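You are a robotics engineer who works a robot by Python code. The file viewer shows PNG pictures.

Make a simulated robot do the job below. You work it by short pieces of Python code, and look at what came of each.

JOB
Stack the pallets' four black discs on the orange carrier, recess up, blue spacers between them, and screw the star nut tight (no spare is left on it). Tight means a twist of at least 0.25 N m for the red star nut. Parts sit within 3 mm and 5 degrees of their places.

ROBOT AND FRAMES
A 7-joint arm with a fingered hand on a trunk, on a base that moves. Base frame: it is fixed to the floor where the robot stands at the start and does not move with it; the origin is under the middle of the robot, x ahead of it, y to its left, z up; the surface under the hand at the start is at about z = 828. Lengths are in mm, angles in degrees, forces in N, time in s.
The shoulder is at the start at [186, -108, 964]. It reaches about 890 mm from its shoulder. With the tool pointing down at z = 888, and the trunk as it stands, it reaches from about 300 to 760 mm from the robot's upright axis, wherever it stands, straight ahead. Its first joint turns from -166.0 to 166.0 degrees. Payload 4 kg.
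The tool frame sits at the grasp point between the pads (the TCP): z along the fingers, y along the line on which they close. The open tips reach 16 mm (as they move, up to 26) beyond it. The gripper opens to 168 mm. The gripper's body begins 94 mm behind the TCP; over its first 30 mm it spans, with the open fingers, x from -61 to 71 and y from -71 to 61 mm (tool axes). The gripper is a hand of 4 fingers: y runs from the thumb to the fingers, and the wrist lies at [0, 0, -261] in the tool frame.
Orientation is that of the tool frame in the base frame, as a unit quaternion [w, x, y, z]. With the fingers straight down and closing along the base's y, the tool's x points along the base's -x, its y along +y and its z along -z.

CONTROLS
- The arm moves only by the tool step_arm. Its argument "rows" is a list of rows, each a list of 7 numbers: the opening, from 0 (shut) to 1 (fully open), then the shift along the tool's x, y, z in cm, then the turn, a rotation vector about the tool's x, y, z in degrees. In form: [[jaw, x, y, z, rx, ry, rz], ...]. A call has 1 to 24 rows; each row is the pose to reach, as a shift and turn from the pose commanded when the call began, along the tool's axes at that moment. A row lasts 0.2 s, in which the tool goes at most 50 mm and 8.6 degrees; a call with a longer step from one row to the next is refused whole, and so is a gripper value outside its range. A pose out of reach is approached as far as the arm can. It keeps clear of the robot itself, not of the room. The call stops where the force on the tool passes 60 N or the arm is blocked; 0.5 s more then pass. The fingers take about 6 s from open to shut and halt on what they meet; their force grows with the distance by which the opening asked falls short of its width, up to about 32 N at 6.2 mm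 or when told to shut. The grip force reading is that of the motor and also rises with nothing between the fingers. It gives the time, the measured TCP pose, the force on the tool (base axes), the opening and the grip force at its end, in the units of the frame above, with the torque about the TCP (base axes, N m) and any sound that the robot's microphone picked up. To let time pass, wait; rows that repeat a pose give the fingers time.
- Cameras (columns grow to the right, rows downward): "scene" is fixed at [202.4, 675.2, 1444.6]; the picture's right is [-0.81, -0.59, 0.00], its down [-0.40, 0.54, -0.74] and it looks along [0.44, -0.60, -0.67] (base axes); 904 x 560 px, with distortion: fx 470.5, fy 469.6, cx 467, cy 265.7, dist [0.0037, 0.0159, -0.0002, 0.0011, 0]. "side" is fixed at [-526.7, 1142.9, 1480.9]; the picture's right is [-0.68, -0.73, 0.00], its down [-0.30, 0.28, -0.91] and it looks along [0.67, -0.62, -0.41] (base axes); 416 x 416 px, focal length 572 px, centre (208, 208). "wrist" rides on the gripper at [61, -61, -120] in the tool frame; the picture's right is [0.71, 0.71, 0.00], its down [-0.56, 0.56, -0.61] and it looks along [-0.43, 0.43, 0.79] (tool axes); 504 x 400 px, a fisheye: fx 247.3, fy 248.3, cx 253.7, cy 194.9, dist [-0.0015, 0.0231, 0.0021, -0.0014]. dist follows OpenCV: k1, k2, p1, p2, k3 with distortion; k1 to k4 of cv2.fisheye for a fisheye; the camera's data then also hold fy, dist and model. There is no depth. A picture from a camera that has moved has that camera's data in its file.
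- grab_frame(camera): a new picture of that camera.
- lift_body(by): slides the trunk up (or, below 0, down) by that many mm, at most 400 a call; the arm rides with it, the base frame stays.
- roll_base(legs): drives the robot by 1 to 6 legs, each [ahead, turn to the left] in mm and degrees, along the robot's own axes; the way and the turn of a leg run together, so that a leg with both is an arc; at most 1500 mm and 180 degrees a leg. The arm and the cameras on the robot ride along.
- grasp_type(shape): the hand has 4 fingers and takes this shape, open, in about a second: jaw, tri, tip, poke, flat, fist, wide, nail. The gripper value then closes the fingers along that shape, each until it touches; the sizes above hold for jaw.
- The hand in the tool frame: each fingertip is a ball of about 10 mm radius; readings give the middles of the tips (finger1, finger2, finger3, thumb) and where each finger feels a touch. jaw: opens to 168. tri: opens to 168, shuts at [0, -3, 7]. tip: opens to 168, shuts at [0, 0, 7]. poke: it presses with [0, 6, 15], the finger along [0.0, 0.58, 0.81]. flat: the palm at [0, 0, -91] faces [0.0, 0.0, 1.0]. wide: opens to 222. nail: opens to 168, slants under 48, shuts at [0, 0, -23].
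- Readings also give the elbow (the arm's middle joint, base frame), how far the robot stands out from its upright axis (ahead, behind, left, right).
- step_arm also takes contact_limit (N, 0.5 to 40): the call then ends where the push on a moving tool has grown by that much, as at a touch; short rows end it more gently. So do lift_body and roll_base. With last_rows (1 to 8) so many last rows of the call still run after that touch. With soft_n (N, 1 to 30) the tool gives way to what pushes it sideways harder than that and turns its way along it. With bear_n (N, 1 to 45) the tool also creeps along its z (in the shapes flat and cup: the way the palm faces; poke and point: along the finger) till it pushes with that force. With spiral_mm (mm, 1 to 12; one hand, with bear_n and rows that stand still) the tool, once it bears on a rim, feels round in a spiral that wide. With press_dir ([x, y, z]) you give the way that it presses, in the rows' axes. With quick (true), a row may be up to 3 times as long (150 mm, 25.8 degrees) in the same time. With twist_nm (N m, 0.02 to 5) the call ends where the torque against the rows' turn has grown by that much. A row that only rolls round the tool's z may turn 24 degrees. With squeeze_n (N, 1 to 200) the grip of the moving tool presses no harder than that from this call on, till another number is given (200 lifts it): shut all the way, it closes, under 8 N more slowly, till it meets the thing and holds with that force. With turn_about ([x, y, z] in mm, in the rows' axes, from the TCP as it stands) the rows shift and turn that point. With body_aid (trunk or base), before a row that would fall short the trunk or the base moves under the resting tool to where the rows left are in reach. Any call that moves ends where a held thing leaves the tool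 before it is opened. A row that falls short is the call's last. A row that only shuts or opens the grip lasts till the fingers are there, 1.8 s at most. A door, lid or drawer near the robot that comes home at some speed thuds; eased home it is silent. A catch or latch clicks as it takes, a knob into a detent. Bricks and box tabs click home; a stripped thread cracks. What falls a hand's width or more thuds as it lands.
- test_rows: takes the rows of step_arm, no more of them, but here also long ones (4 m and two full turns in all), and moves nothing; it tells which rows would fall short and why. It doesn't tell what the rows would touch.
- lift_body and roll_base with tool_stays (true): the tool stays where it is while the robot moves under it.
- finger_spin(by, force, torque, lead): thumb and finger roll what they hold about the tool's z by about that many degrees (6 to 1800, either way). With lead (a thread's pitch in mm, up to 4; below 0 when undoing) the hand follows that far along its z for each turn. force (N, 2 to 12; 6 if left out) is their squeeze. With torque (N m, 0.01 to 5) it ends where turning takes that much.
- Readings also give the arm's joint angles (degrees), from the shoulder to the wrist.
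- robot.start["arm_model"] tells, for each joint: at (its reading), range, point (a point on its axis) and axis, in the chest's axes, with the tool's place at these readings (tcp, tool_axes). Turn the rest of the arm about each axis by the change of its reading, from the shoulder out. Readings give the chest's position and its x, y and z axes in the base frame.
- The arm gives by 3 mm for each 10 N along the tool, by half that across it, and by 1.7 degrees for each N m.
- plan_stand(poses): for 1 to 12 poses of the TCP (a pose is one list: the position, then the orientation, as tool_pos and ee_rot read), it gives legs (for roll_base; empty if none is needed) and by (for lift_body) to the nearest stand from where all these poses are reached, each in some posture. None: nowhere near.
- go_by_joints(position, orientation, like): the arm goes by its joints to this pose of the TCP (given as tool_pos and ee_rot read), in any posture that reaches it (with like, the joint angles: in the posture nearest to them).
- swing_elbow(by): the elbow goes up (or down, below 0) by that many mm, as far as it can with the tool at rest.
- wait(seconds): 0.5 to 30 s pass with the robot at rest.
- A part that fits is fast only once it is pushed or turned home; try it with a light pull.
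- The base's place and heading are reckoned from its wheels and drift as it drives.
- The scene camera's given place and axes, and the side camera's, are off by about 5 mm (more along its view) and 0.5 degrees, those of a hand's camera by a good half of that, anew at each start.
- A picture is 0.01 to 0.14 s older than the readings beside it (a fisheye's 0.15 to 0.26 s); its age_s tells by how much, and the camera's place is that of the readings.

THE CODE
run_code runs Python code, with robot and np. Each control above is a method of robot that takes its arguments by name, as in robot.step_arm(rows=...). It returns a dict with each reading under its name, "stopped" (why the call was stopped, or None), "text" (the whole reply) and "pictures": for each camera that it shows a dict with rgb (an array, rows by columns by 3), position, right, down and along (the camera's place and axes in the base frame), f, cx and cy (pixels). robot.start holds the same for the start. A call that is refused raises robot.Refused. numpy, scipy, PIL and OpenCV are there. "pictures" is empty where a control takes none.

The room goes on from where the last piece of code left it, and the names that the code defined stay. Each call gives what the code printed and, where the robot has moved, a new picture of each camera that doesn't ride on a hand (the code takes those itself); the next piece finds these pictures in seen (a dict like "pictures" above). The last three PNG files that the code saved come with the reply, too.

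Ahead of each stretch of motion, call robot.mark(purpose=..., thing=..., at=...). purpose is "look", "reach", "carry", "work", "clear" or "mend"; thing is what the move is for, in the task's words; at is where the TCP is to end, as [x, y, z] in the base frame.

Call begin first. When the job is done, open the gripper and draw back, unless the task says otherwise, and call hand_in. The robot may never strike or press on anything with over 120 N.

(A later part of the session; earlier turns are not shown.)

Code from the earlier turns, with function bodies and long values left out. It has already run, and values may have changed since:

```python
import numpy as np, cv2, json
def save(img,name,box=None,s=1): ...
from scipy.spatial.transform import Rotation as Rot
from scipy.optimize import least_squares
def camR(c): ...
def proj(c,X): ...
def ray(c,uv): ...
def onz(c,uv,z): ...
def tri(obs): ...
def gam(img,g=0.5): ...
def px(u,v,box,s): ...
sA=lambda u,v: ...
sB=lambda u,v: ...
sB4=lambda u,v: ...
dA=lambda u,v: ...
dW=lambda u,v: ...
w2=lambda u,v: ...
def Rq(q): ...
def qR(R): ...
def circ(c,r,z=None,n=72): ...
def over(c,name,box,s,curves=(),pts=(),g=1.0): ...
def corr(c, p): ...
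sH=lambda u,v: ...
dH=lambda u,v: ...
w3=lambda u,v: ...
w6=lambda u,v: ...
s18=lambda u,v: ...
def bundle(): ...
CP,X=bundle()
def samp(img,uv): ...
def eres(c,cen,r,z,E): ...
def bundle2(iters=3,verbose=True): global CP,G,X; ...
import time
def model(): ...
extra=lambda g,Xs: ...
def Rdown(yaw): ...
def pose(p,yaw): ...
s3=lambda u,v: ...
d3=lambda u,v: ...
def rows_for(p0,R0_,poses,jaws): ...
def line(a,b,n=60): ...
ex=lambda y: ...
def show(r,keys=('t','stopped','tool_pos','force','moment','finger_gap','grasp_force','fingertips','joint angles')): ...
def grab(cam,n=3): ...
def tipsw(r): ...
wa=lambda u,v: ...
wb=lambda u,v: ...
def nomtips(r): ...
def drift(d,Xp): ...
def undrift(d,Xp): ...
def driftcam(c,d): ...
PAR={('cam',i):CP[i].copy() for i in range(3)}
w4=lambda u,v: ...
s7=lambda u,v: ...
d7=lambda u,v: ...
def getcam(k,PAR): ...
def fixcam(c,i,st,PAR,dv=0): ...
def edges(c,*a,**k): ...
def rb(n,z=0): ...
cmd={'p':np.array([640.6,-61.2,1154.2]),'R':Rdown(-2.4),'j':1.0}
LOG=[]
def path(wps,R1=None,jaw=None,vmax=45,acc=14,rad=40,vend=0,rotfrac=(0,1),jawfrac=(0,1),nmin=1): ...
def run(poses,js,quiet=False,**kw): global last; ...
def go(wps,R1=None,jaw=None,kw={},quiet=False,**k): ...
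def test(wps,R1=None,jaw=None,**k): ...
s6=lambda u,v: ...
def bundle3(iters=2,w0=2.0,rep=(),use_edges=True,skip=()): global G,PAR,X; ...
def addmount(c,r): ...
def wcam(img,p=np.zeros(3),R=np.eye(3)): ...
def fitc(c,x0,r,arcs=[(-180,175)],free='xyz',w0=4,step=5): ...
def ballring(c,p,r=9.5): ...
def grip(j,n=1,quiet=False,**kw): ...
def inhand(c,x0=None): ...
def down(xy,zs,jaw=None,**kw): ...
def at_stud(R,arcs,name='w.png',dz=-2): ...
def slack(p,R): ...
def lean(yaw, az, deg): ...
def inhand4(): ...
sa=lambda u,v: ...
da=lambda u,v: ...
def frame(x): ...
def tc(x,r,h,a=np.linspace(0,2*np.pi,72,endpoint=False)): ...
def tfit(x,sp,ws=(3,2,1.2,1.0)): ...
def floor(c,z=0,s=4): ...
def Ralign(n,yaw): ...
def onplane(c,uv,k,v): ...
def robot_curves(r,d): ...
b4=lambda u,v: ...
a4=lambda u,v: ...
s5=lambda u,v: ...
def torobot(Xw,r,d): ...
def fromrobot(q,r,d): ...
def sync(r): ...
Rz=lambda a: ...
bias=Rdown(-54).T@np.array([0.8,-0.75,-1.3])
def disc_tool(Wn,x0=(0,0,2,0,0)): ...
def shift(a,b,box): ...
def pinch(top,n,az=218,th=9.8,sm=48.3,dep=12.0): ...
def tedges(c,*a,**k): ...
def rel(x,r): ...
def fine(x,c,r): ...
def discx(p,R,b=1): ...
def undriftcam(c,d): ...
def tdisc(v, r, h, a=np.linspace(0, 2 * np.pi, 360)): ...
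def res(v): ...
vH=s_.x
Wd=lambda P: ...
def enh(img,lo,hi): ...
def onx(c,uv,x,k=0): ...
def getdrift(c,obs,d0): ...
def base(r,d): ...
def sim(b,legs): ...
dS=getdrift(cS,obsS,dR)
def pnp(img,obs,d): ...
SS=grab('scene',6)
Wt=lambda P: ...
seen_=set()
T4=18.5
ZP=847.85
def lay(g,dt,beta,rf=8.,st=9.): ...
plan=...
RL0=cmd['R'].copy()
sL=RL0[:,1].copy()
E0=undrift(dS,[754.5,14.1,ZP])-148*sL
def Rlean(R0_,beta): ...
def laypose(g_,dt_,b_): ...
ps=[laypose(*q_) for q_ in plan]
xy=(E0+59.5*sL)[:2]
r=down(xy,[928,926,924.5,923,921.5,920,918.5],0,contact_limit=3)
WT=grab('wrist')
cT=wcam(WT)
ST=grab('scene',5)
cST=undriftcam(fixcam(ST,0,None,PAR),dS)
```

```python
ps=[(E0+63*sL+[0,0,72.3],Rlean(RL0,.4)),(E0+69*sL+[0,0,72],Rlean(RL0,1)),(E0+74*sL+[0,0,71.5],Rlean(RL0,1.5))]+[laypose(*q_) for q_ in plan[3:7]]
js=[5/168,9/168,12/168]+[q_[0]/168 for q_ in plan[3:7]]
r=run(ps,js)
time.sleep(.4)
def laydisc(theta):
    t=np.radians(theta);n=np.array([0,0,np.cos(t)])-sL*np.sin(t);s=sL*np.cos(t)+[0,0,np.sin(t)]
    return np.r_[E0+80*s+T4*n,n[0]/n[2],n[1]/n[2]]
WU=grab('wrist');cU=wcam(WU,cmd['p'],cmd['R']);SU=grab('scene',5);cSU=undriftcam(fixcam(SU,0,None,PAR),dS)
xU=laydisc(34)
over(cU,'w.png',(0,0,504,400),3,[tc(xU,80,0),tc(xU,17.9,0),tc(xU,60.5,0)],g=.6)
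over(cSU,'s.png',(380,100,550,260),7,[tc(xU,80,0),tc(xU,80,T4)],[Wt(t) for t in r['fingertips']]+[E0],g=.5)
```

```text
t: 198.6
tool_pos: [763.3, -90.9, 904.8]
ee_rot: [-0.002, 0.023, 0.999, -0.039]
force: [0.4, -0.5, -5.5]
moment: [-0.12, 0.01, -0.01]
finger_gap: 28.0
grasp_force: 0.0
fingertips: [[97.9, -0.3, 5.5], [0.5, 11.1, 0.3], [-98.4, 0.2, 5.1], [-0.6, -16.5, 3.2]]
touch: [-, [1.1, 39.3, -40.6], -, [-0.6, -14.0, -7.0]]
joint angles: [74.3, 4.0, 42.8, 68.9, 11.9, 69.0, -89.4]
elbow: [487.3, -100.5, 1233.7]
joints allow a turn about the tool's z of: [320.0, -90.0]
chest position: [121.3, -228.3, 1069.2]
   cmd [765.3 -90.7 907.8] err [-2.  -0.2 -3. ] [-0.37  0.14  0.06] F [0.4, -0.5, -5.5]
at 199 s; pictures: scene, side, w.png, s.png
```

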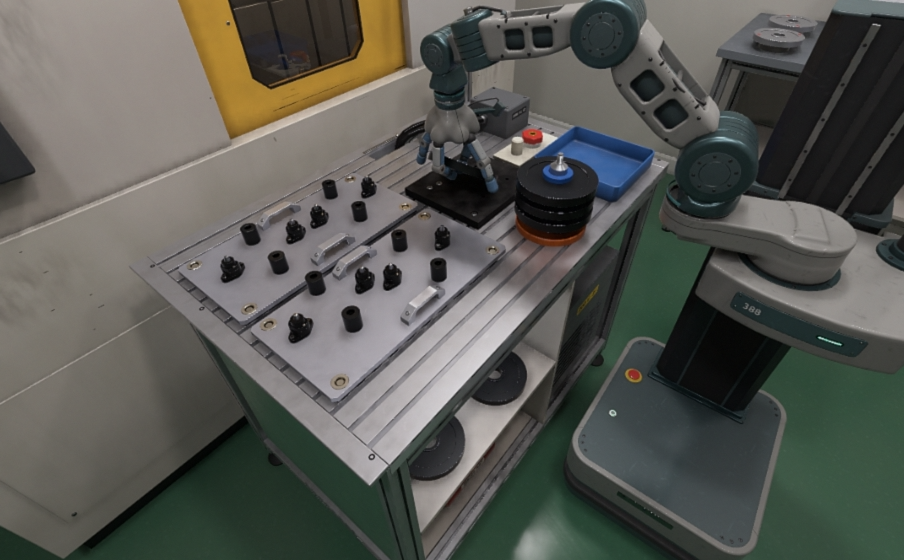

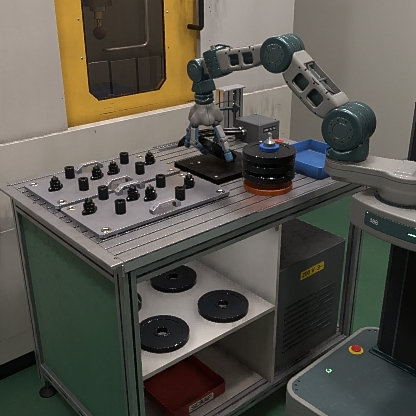

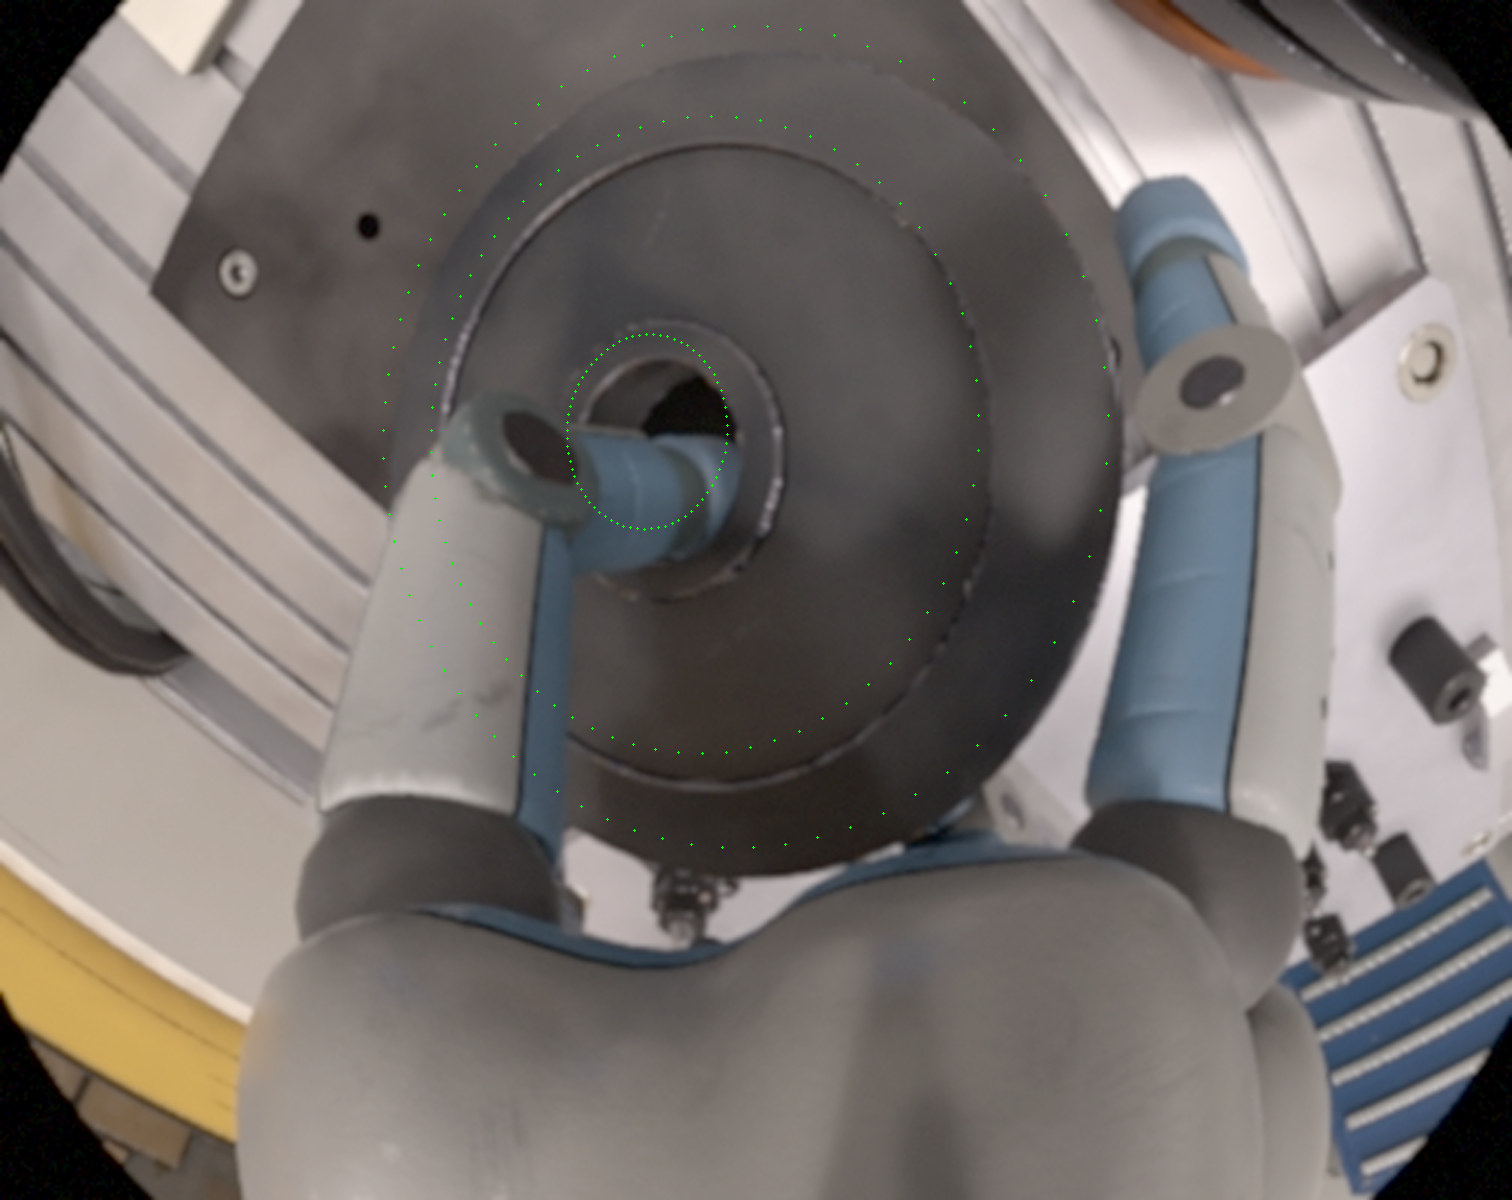

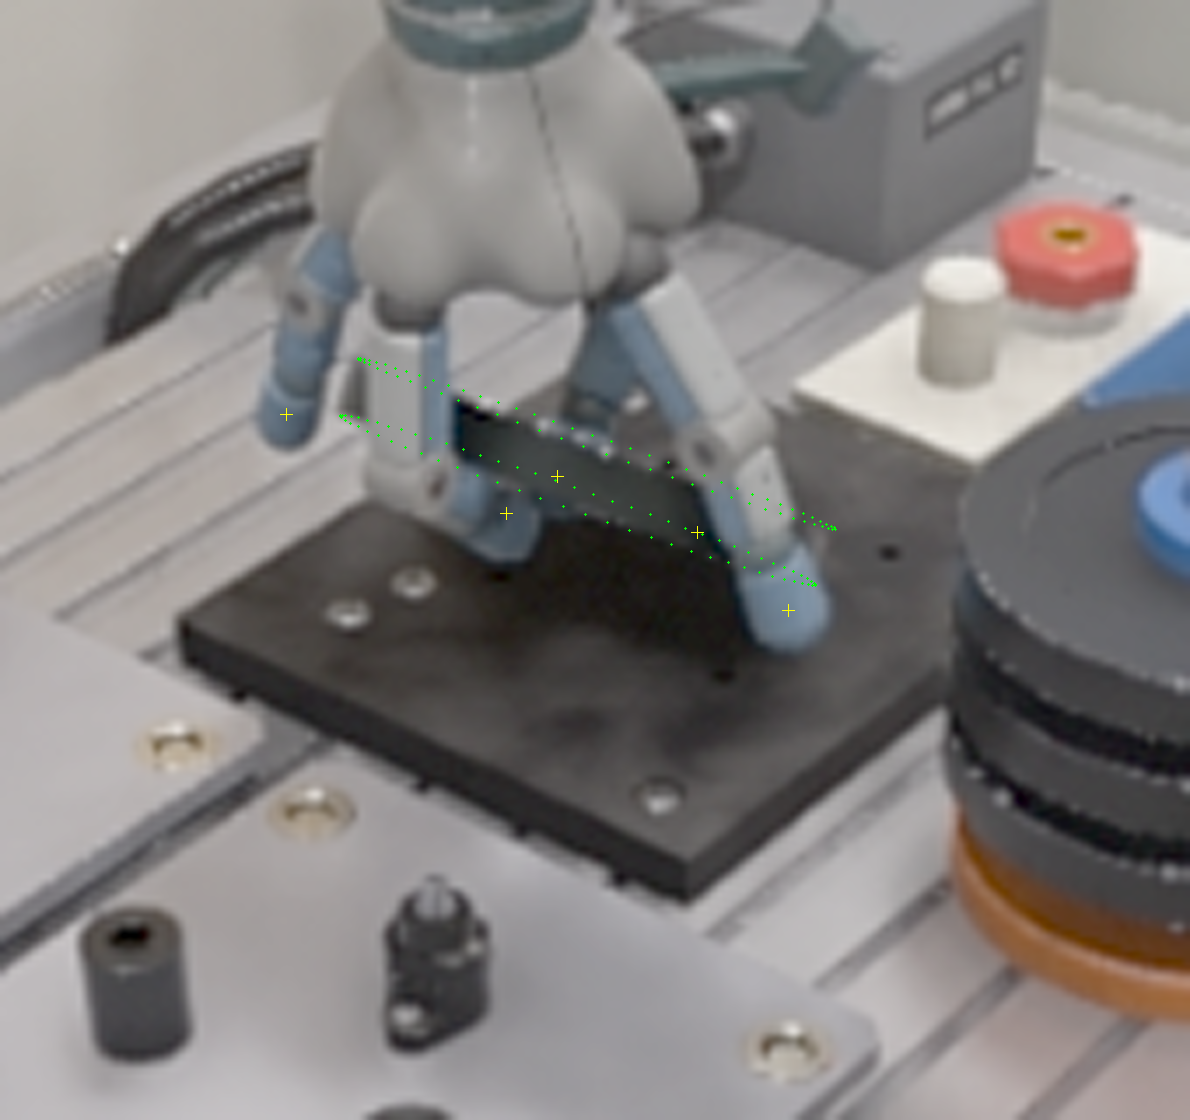

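```python
cT=wcam(WU)
rim=[w3(*p) for p in [(1120,500),(1085,640),(1020,750),(900,845),(760,877),(650,862),(800,55),(600,100),(450,255),(1010,165)]]
ring=[w3(*p) for p in [(445,410),(480,290),(560,197),(650,152),(730,145),(830,172),(905,225),(965,315),(992,450),(968,590),(860,745),(720,788),(590,750)]]
s_=least_squares(lambda v:res(np.r_[v,60.3]),[0,-27,0,40,0]);vU=s_.x;print(vU.round(1),s_.fun.round(1))
def sd(v,t):
    a=np.radians(v[3]);q=np.array(t)-(v[:3]-bias);return np.round([q[1]*np.cos(a)-q[2]*np.sin(a),q[1]*np.sin(a)+q[2]*np.cos(a)],1)
print([sd(vU,t) for t in (r['fingertips'][1],r['fingertips'][3],r['touch'][1],r['touch'][3])])
B=Wt(tdisc(vU,80,T4)-bias);lo=B[B[:,2].argmin()];print('low edge',lo-E0)
pnp(WU,dict(h4=(368,226),sc4=(238,273),b1=(1427,362),b3=(1476,845)),dS)
def tipsg(g,ef=13,et=7.6):
    lam=np.radians(35.6-0.177*g);kn=np.array([10+g/2+61.5*np.sin(lam),-6.8+61.5*np.cos(lam)])
    lf,lt=lam+np.radians(ef),lam+np.radians(et)
    return kn-61.5*np.array([np.sin(lf),np.cos(lf)]),(kn-61.5*np.array([np.sin(lt),np.cos(lt)]))*[-1,1],lf
print(tipsg(28,15,8.5),tipsg(15.7,15,8.5))
```

```text
[ -1.9 -32.4  -1.1  39.   -0.2] [0.6 0.7 0.1 0.1 0.9 0.1 0.2 1.8 1.9 0.5 0.1 1.9 1.7 1.2 0.1 0.2 0.6 0.8 0.1 0.3 2.3 0.8 0.4]
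[array([32.2, 29.6]), array([ 9. , 14.5]), array([79.9, 15.6]), array([17.3,  8.2])]
low edge [0.14030073 6.24033219 3.75863265]
pnp [-1.85 -0.96 -0.13 -0.01 -0.08  0.18] [ 0.1  0.3 -0.2 -0.4 -0.2  0.2  0.3 -0.2 -0.  -0.1  0.1]
(array([11.37358852,  3.11603853]), array([-16.52348717,  -1.58547629]), np.float64(0.7966380837802918)) (array([5.60939716, 3.58853836]), array([-10.57697539,  -1.30521933]), np.float64(0.8346356469254603))
at 199 s; pictures: none, as the robot has not moved
```

```python
def lay(g,dt,beta,rf=8.,st=9.):
    lam=np.radians(43.7-0.177*(g-28));th=np.array([-(2.5+g/2-.01*(g-28)),-3.2-.02*(g-28)]);fb=np.array([g/2-2.9-.02*(g-28),-.3-.04*(g-28)]);dl=np.array([np.sin(lam),np.cos(lam)])
    def P(al,s,d): return th+(s-st)*np.array([np.cos(al),np.sin(al)])+(d-dt)*np.array([np.sin(al),-np.cos(al)])
    def f(al):
        v=P(al,80,T4)-fb;t=v@dl
        return (np.linalg.norm(v) if t<0 else v@np.array([-dl[1],dl[0]]))-rf
    b=np.radians(beta);al=b
    for a in np.radians(np.arange(70,beta,-.05)):
        if f(a)<=0: al=a;break
    e=P(al,-80,T4);M=np.array([[np.cos(b),np.sin(b)],[-np.sin(b),np.cos(b)]])
    tcp=-M@e
    return tcp,np.degrees(al),tcp+M@fb,tcp+M@th
plan=[(28,14.5,4.1)]+[(g_,np.interp(g_,[28,70,76],[14.5,13,12]),np.interp(g_,[28,76],[4.1,6])) for g_ in (32,36,40,44,48,52,56,60,64,68,72,76)]
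for g_,dt_,b_ in plan:
    t_,al,fb,th=lay(g_,dt_,b_);print(g_,round(dt_,1),round(b_,1),'tcp',t_.round(1),'alpha',round(al,1),'theta',round(al-b_,1),'finger',fb.round(1),'thumb',th.round(1))
print((cmd['p']-E0)@sL,cmd['p'][2]-ZP)
```

```text
28 14.5 4.1 tcp [85.  59.2] alpha 41.5 theta 37.4 finger [96.1 58.1] thumb [68.3 57.2]
32 14.4 4.3 tcp [88.8 56.9] alpha 39.7 theta 35.4 finger [101.7  55.5] thumb [70.1 55. ]
36 14.2 4.4 tcp [92.5 54.5] alpha 37.9 theta 33.5 finger [107.3  52.7] thumb [71.9 52.7]
40 14.1 4.6 tcp [96.2 51.8] alpha 36.0 theta 31.4 finger [113.   49.7] thumb [73.6 50.2]
44 13.9 4.7 tcp [100.  49.] alpha 34.0 theta 29.3 finger [118.6  46.5] thumb [75.4 47.5]
48 13.8 4.9 tcp [103.7  46. ] alpha 31.9 theta 27.0 finger [124.2  43.1] thumb [77.2 44.6]
52 13.6 5.0 tcp [107.3  42.8] alpha 29.8 theta 24.7 finger [129.7  39.5] thumb [78.8 41.6]
56 13.5 5.2 tcp [111.   39.2] alpha 27.4 theta 22.2 finger [135.3  35.6] thumb [80.5 38.2]
60 13.4 5.4 tcp [114.5  35.5] alpha 25.0 theta 19.6 finger [140.7  31.4] thumb [82.1 34.7]
64 13.2 5.5 tcp [118.   31.4] alpha 22.4 theta 16.8 finger [146.1  27. ] thumb [83.7 30.8]
68 13.1 5.7 tcp [121.4  26.9] alpha 19.5 theta 13.8 finger [151.4  22. ] thumb [85.1 26.5]
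72 12.7 5.8 tcp [124.6  22.7] alpha 16.7 theta 10.9 finger [156.4  17.4] thumb [86.3 22.5]
76 12.0 6.0 tcp [127.5  18.5] alpha 13.8 theta 7.8 finger [161.3  12.7] thumb [87.3 18.5]
93.60356824985162 59.93459843968617
at 199 s; pictures: none, as the robot has not moved
```

```python
ps=[];js=[]
for i,q_ in enumerate(plan[1:]):
    p_,R_=laypose(*q_);ps.append((p_+sL*max(0,8.6-1.1*(i+1))+[0,0,.7],R_));js.append(q_[0]/168)
for g_,du in((80,1.5),(84,3),(87,3)):
    ps.append((E0+(127.5+du)*sL+[0,0,18.5],Rlean(RL0,7)));js.append(g_/168)
r=run(ps,js)
time.sleep(.4)
WV=grab('wrist');cV=wcam(WV,cmd['p'],cmd['R']);SV=grab('scene',5);cSV=undriftcam(fixcam(SV,0,None,PAR),dS)
xV=laydisc(0)
over(cV,'w.png',(0,0,504,400),3,[tc(xV,80,0),tc(xV,17.9,0),tc(xV,60.5,0)],g=.6)
over(cSV,'s.png',(370,110,540,270),7,[tc(xV,80,0),tc(xV,80,T4)],[Wt(t) for t in r['fingertips']]+[E0],g=.5)
```

```text
t: 202.1
tool_pos: [765.5, -50.5, 873.3]
ee_rot: [0.0, 0.022, 0.997, -0.071]
force: [0.8, 1.9, 13.2]
moment: [-0.73, 0.07, 0.02]
finger_gap: 88.6
grasp_force: 0.0
fingertips: [[124.3, -0.3, -12.9], [-0.1, 52.0, 7.5], [-124.4, -0.2, -11.8], [-0.2, -55.0, 6.9]]
touch: [-, -, -, [0.1, -54.2, 13.7]]
joint angles: [71.0, 0.7, 49.3, 64.9, 20.5, 66.9, -90.6]
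elbow: [499.2, -64.0, 1211.9]
joints allow a turn about the tool's z of: [310.0, -80.0]
chest position: [121.5, -228.0, 1070.0]
   cmd [767.  -53.8 866.4] err [-1.5  3.3  7. ] [-1.15 -0.13  0.18] F [0.8, 1.9, 13.2]
at 202 s; pictures: scene, side, w.png, s.png
```

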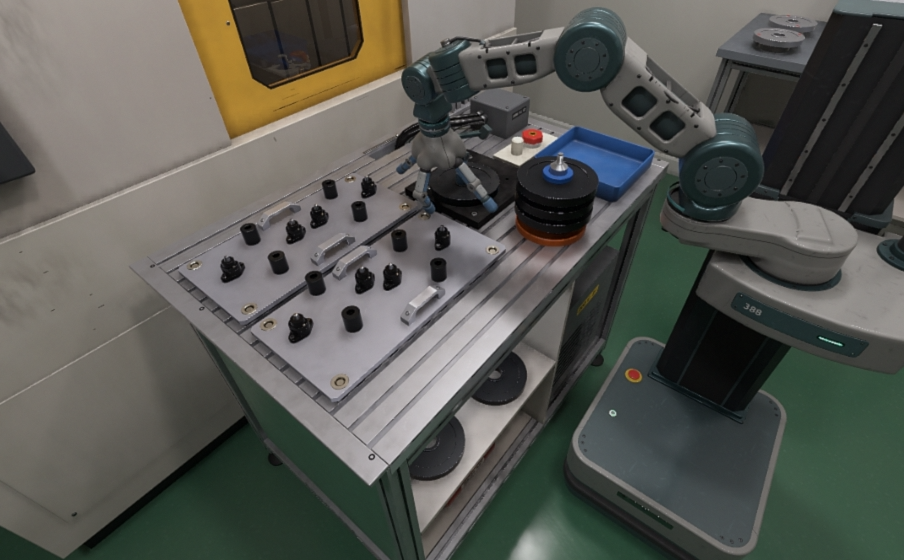

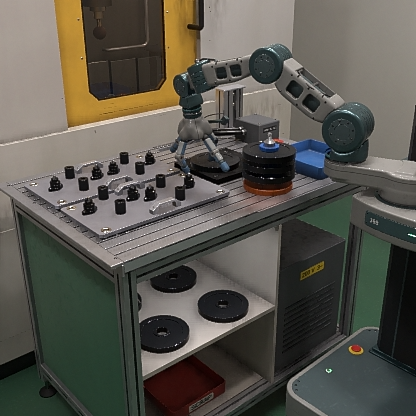

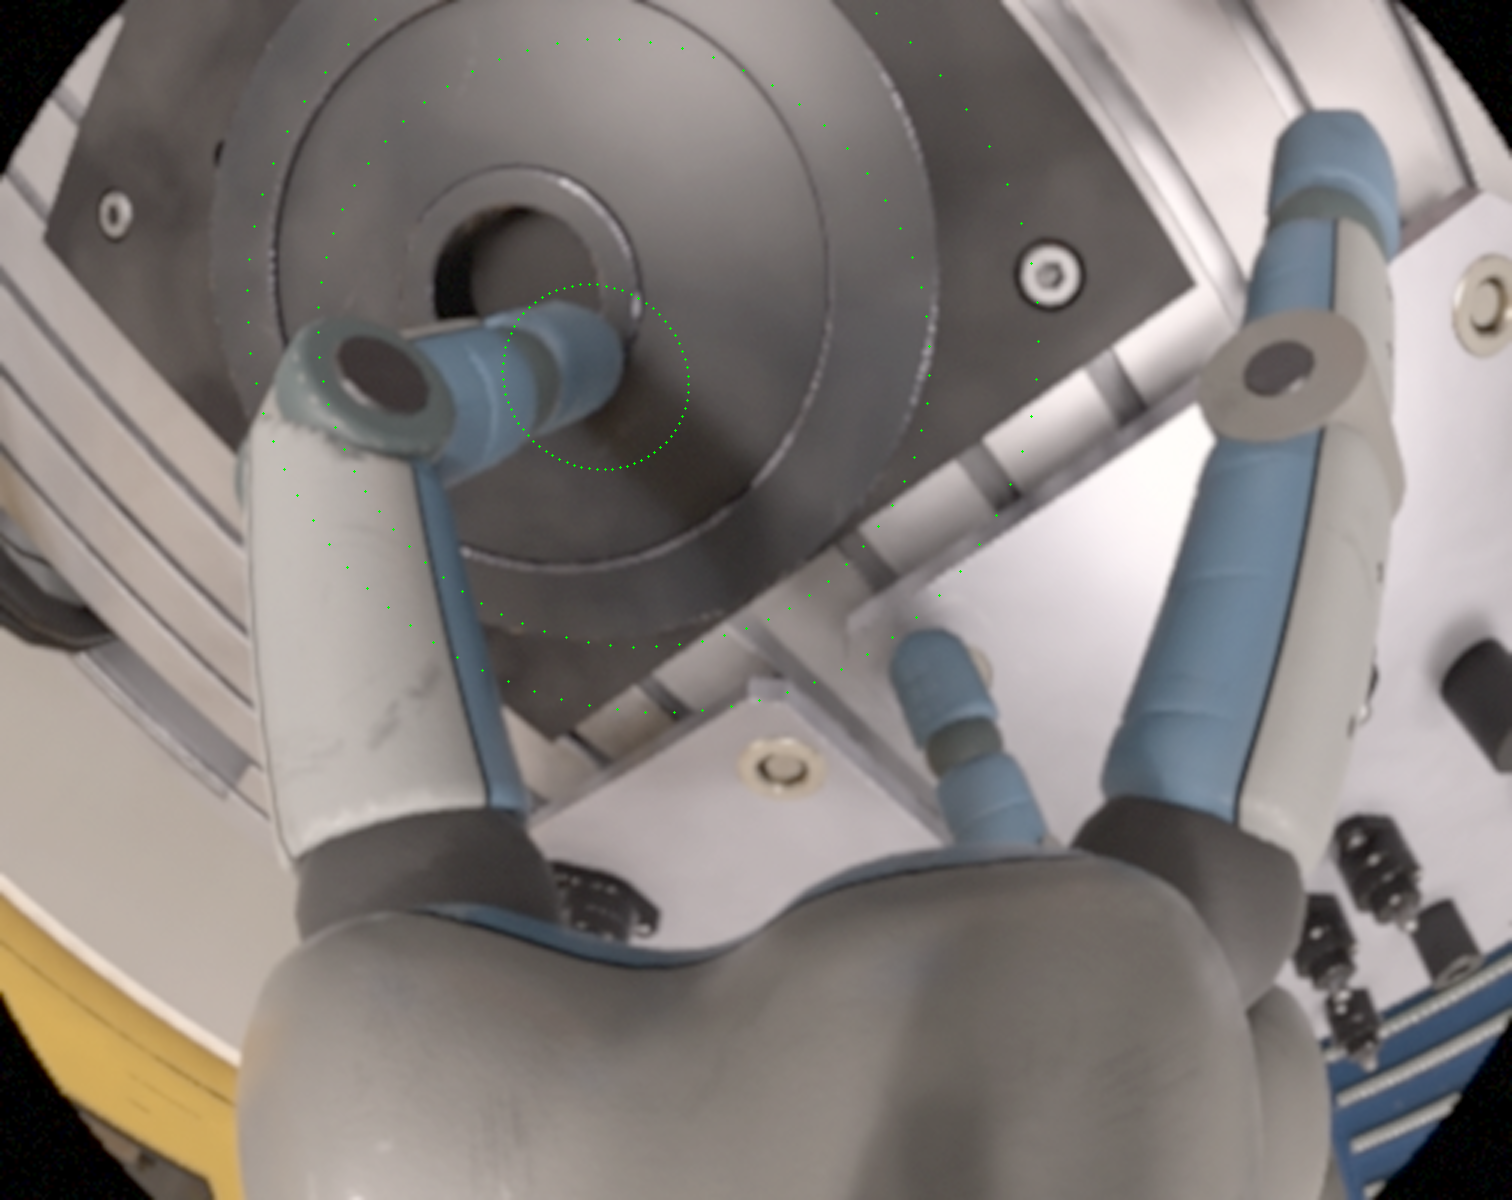

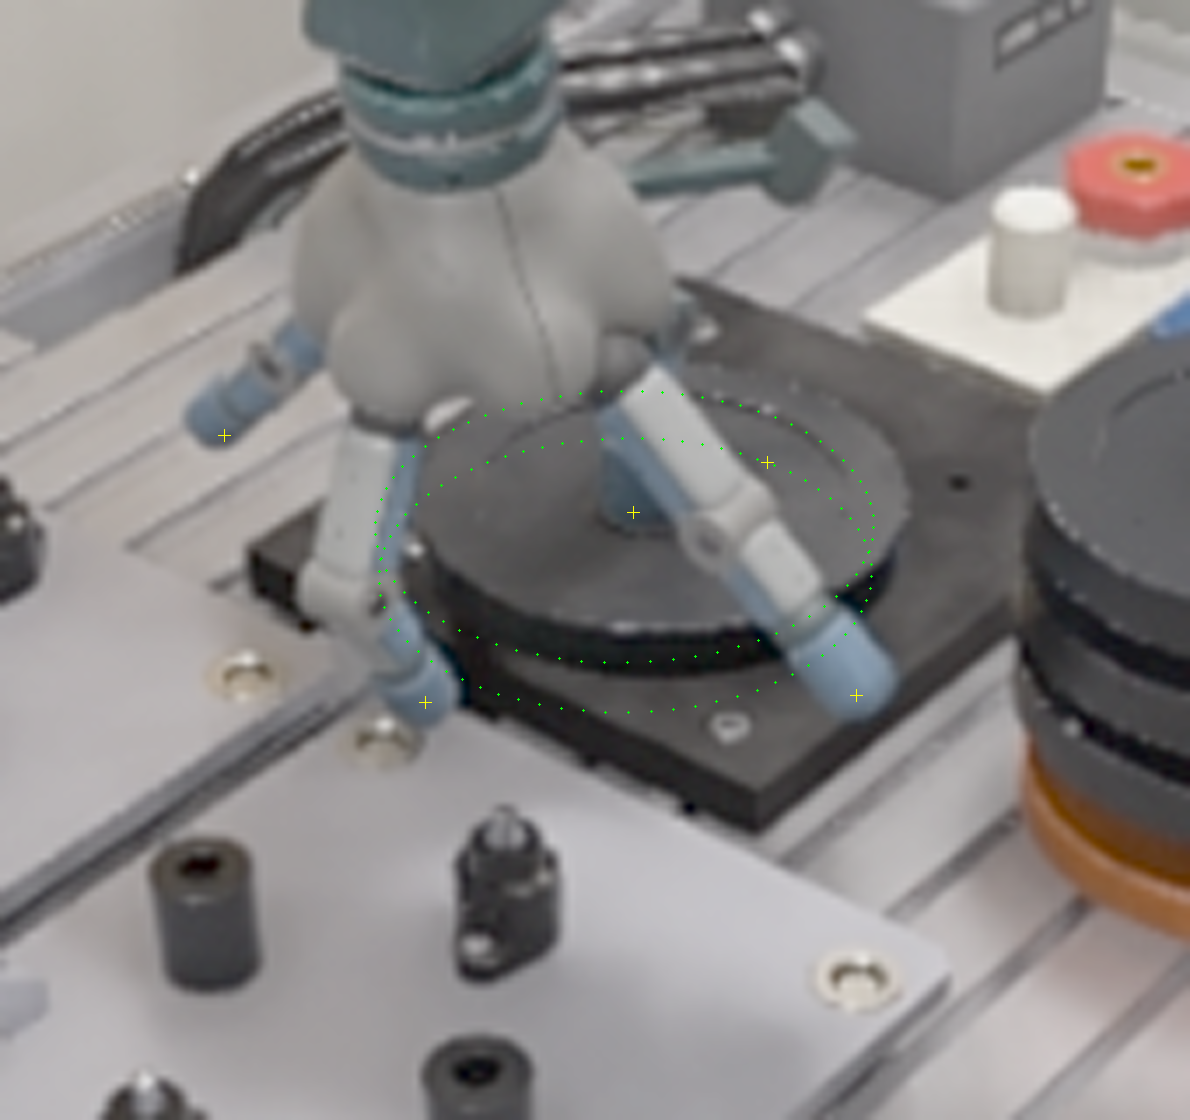

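```python
WV=grab('wrist',6)
def pnp(img,obs,d,w=.8):
    def f(v):
        c=wcam(img,cmd['p']+v[:3],Rot.from_rotvec(v[3:],degrees=True).as_matrix()@cmd['R'])
        return np.r_[np.concatenate([proj(c,undrift(d,X[k]))[0]-w3(*uv) for k,uv in obs.items()]),v[3:]*w]
    s=least_squares(f,np.zeros(6));print('pnp',s.x.round(2),s.fun.round(1));return s.x
v=pnp(WV,dict(sc4=(115,215),sc1=(1050,275),b2=(783,768),b1=(1490,305)),dS,w=.05)
pV=cmd['p']+v[:3];RV=Rot.from_rotvec(v[3:],degrees=True).as_matrix()@cmd['R'];cV=wcam(WV,pV,RV)
x0=onz(cV,w3(517,290),867.5);print(x0)
xV=tfit(np.r_[x0,0,0],[(cV,80,0,[(-180,175)]),(cV,17.9,0,[(-180,175)]),(cV,60.4,0,[(-180,175)])],ws=(4,3,2,1.2,1))
ce=[onz(cV,w3(*uv),ZP) for uv in[(1196,285),(985,440),(845,535),(725,622),(640,685)]];print('plate edge',np.round(ce,1))
pe=[onz(cV,w3(*uv),846.3) for uv in[(1195,405),(1000,535),(880,610),(750,698),(535,828)]];print('pallet edge',np.round(pe,1))
over(cV,'w.png',(0,0,504,400),3,[tc(xV,80,0),tc(xV,17.9,0),tc(xV,60.4,0)],g=.6)
SV=grab('scene',10);cSV=undriftcam(fixcam(SV,0,None,PAR),dS)
over(cSV,'s.png',(415,150,515,220),14,[tc(xV,80,0),circ(xV,80,ZP)],g=.45)
```

```text
pnp [-1.76  1.61  7.62 -1.1  -0.42  0.31] [-0.1 -0.2 -0.4 -0.1  0.5  0.1  0.1  0.2 -0.1 -0.   0. ]
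[ 762.40939378 -125.74799111  867.5       ]
[ 764.4 -126.3  865.9] normal [-0.022 -0.006  1.   ] tilt 1.3 az -163.7 146 0.23
plate edge [[665.2 -29.  847.8]
 [723.9 -33.1 847.8]
 [763.  -37.3 847.8]
 [802.4 -40.2 847.8]
 [836.4 -42.3 847.8]]
pallet edge [[680.8  -5.8 846.3]
 [736.5 -11.3 846.3]
 [771.8 -15.2 846.3]
 [817.6 -17.7 846.3]
 [924.  -26.6 846.3]]
at 202 s; pictures: w.png, s.png
```

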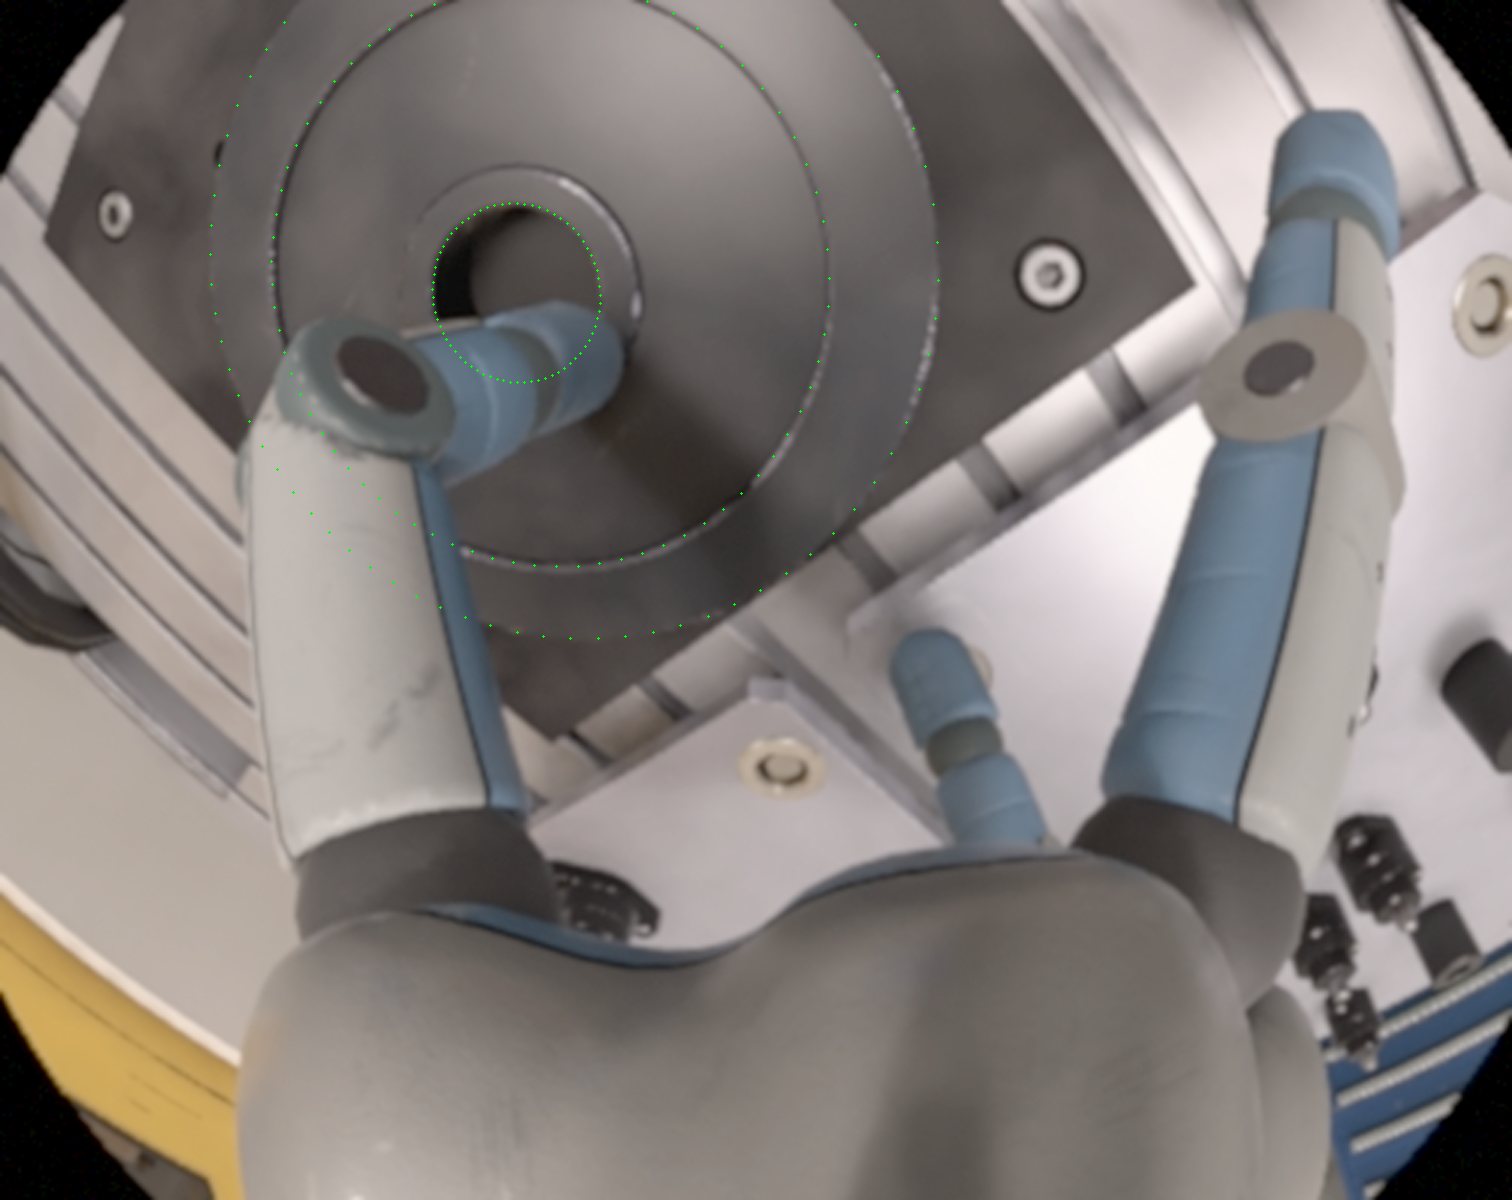

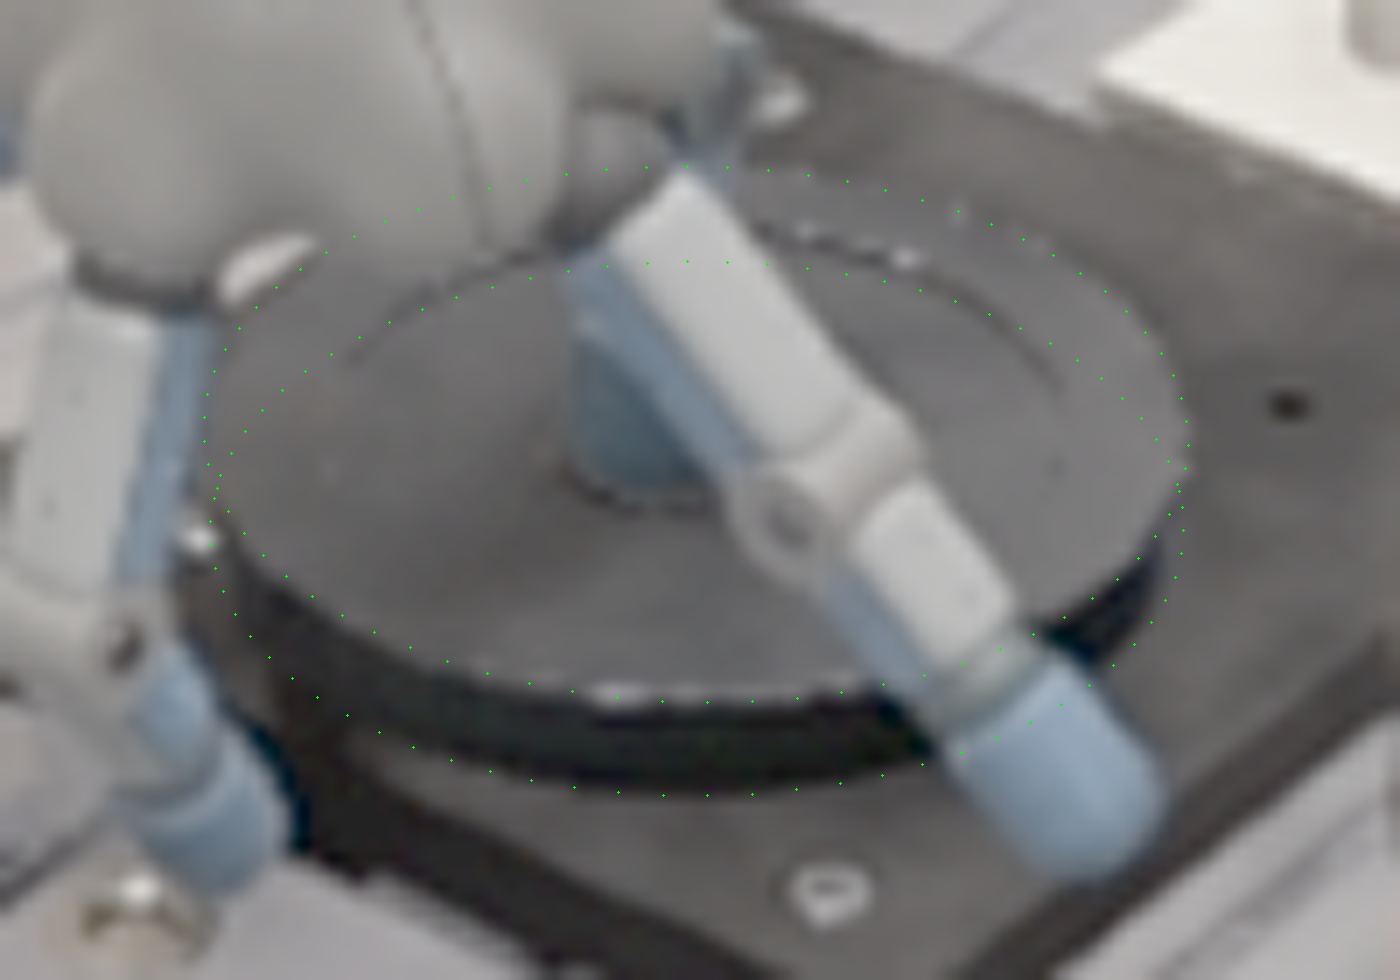

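```python
box=(220,170,330,290)
gr=[np.array([[x_,y_,846.3] for y_ in np.arange(-40,31,2)]) for x_ in(780,790,800,810,820)]+[np.array([[x_,y_,846.3] for x_ in np.arange(770,831,2)]) for y_ in(-20,0,20)]
over(cV,'w.png',box,10,gr,[np.array([800,0,846.3])],g=1.6)
print([onz(cV,w3(*uv),846.3).round(1) for uv in[(750,698),(790,697),(940,840),(857,622),(852,642),(925,735)]])
xV2=tfit(xV,[(cV,80,0,[(-180,175)]),(cV,17.9,0,[(-180,175)])])
print(undrift(dS,(X['b7']+X['b2'])/2))
```

```text
[array([817.6, -17.7, 846.3]), array([809.1, -10.5, 846.3]), array([817.7,  67.7, 846.3]), array([778.5, -16.5, 846.3]), array([783.8, -12.8, 846.3]), array([791. ,  26. , 846.3])]
[ 764.5 -126.2  866.4] normal [-0.023 -0.007  1.   ] tilt 1.4 az -163.5 89 0.25
[802.8905236   11.09351006 845.65045108]
at 202 s; pictures: w.png
```

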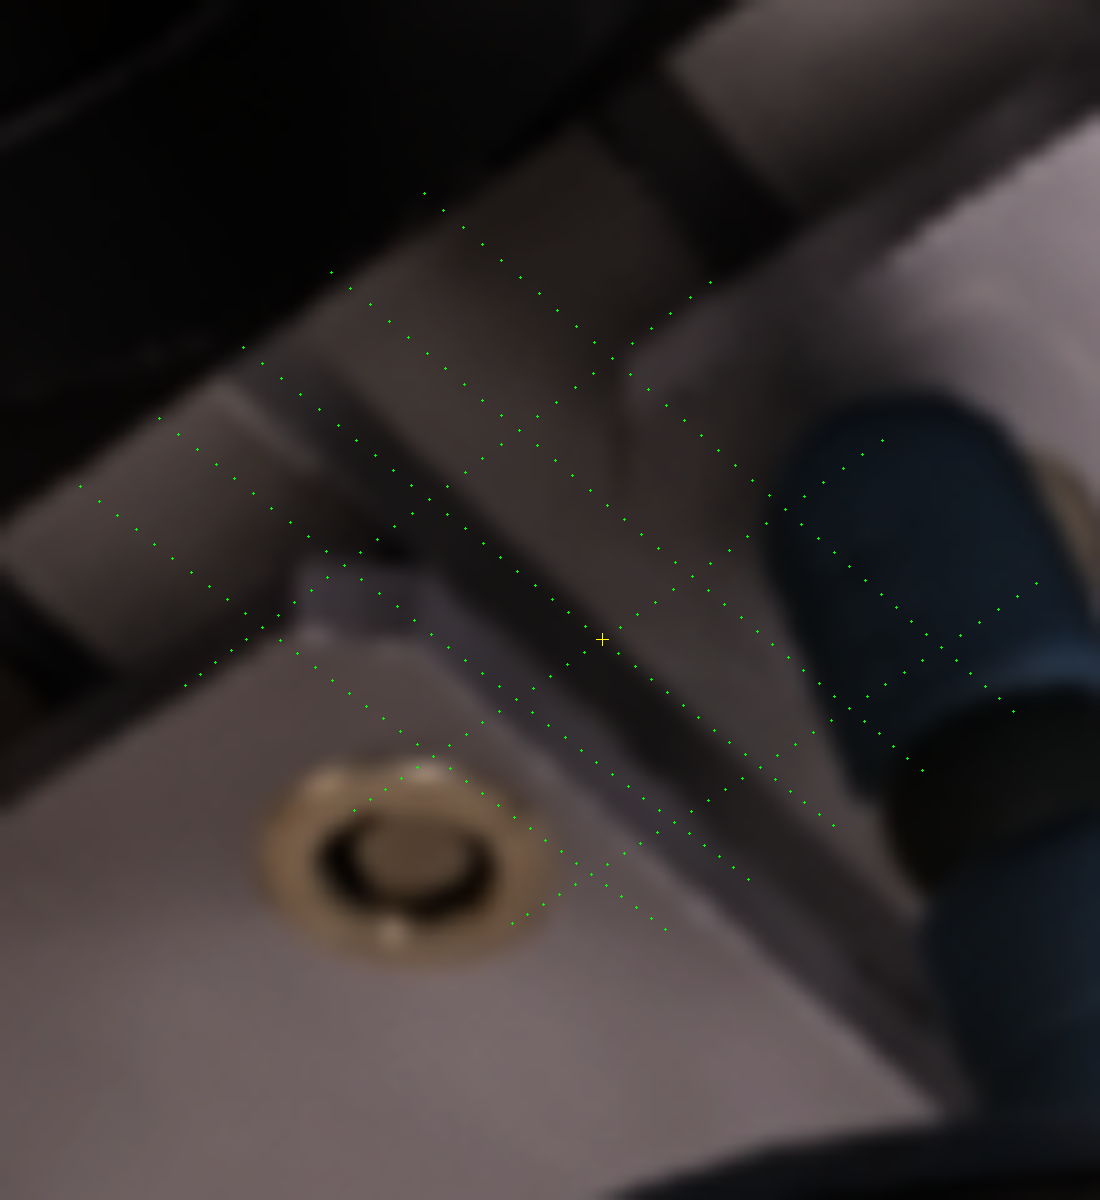

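```python
azS=72.5;sP=np.array([np.cos(np.radians(azS)),np.sin(np.radians(azS)),0]);c4=np.array([765,-126.,868])
def bythumb(tb,az,beta,g):
    R_=Rlean(Rdown(az-90),beta);return np.array(tb)-R_@np.array([0,-10-g/2,6.8]),R_
way=[((764.4,-109,875),86.5,7,84),((764.5,-111,882),84,6,79),((765,-117,884),80,3.5,74),((765.5,-122.5,882),76,1,69),((765.6,-124,876),73,-1,68),((765.6,-124,869),azS,-2,68)]
way+=[(c4+sP*s__+[0,0,dz],azS,-2,68) for s__,dz in((3.5,-4),(7,-5),(12,-5),(18,-5),(23.5,-5),(27,-5))]
ps=[bythumb(*w_) for w_ in way];js=[w_[3]/168 for w_ in way]
print(robot.test_rows(rows=rows_for(cmd['p'],cmd['R'],ps+[bythumb(c4+sP*25+[0,0,-5],azS,10.5,68)],js+[0]))['text'])
robot.mark(purpose="mend",thing="black disc 4",at=[float(v) for v in ps[-1][0]])
r=run(ps,js)
time.sleep(.4)
WW=grab('wrist',6);cW=wcam(WW,cmd['p'],cmd['R'])
xW4=tfit(np.r_[c4+19*sP+[1,0,-1.3],0,0],[(cW,80,0,[(-180,175)]),(cW,17.9,0,[(-180,175)])],ws=(5,3,2,1.2,1))
rel(xW4,r)
over(cW,'w.png',(0,0,504,400),3,[tc(xW4,80,0),tc(xW4,17.9,0)],[np.array([798,-19.5,846.3])],g=.6)
```

```text
every row is in reach
fingertips at the last pose, as now bent (base frame): [[668.0, -20.0, 873.0], [800.0, -12.0, 843.0], [905.0, -94.0, 871.0], [769.0, -112.0, 863.0]]
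t: 205.0
tool_pos: [786.1, -58.6, 870.4]
ee_rot: [0.0, 0.154, 0.988, 0.014]
force: [-0.8, -2.7, -0.5]
moment: [0.01, 0.0, 0.03]
finger_gap: 69.8
grasp_force: 0.1
fingertips: [[124.3, -0.3, -12.9], [0.3, 43.6, 5.6], [-124.4, -0.2, -11.8], [-0.3, -45.3, 8.2]]
touch: [-, -, -, [-1.6, -36.7, 6.7]]
joint angles: [71.9, 9.3, 50.8, 61.7, -4.0, 67.1, -62.6]
elbow: [507.7, -100.2, 1209.9]
joints allow a turn about the tool's z of: [240.0, -120.0]
chest position: [122.9, -227.6, 1068.8]
   cmd [786.3 -58.5 871.3] err [-0.2 -0.1 -0.9] [-0.32  0.36 -0.21] F [-0.8, -2.7, -0.5]
[ 774.1 -107.9  869.8] normal [0.096 0.006 0.995] tilt 5.5 az 3.6 42 0.28
  (s, side, depth) finger [94.8  1.7  0.8] thumb [6.3 0.9 9.5] touch [array([14.8, -0.2,  7.3])] pitch -4.0 roll -5.2 centre in tool [ -2.1 -50.9  -1.6]
at 205 s; pictures: scene, side, w.png
```

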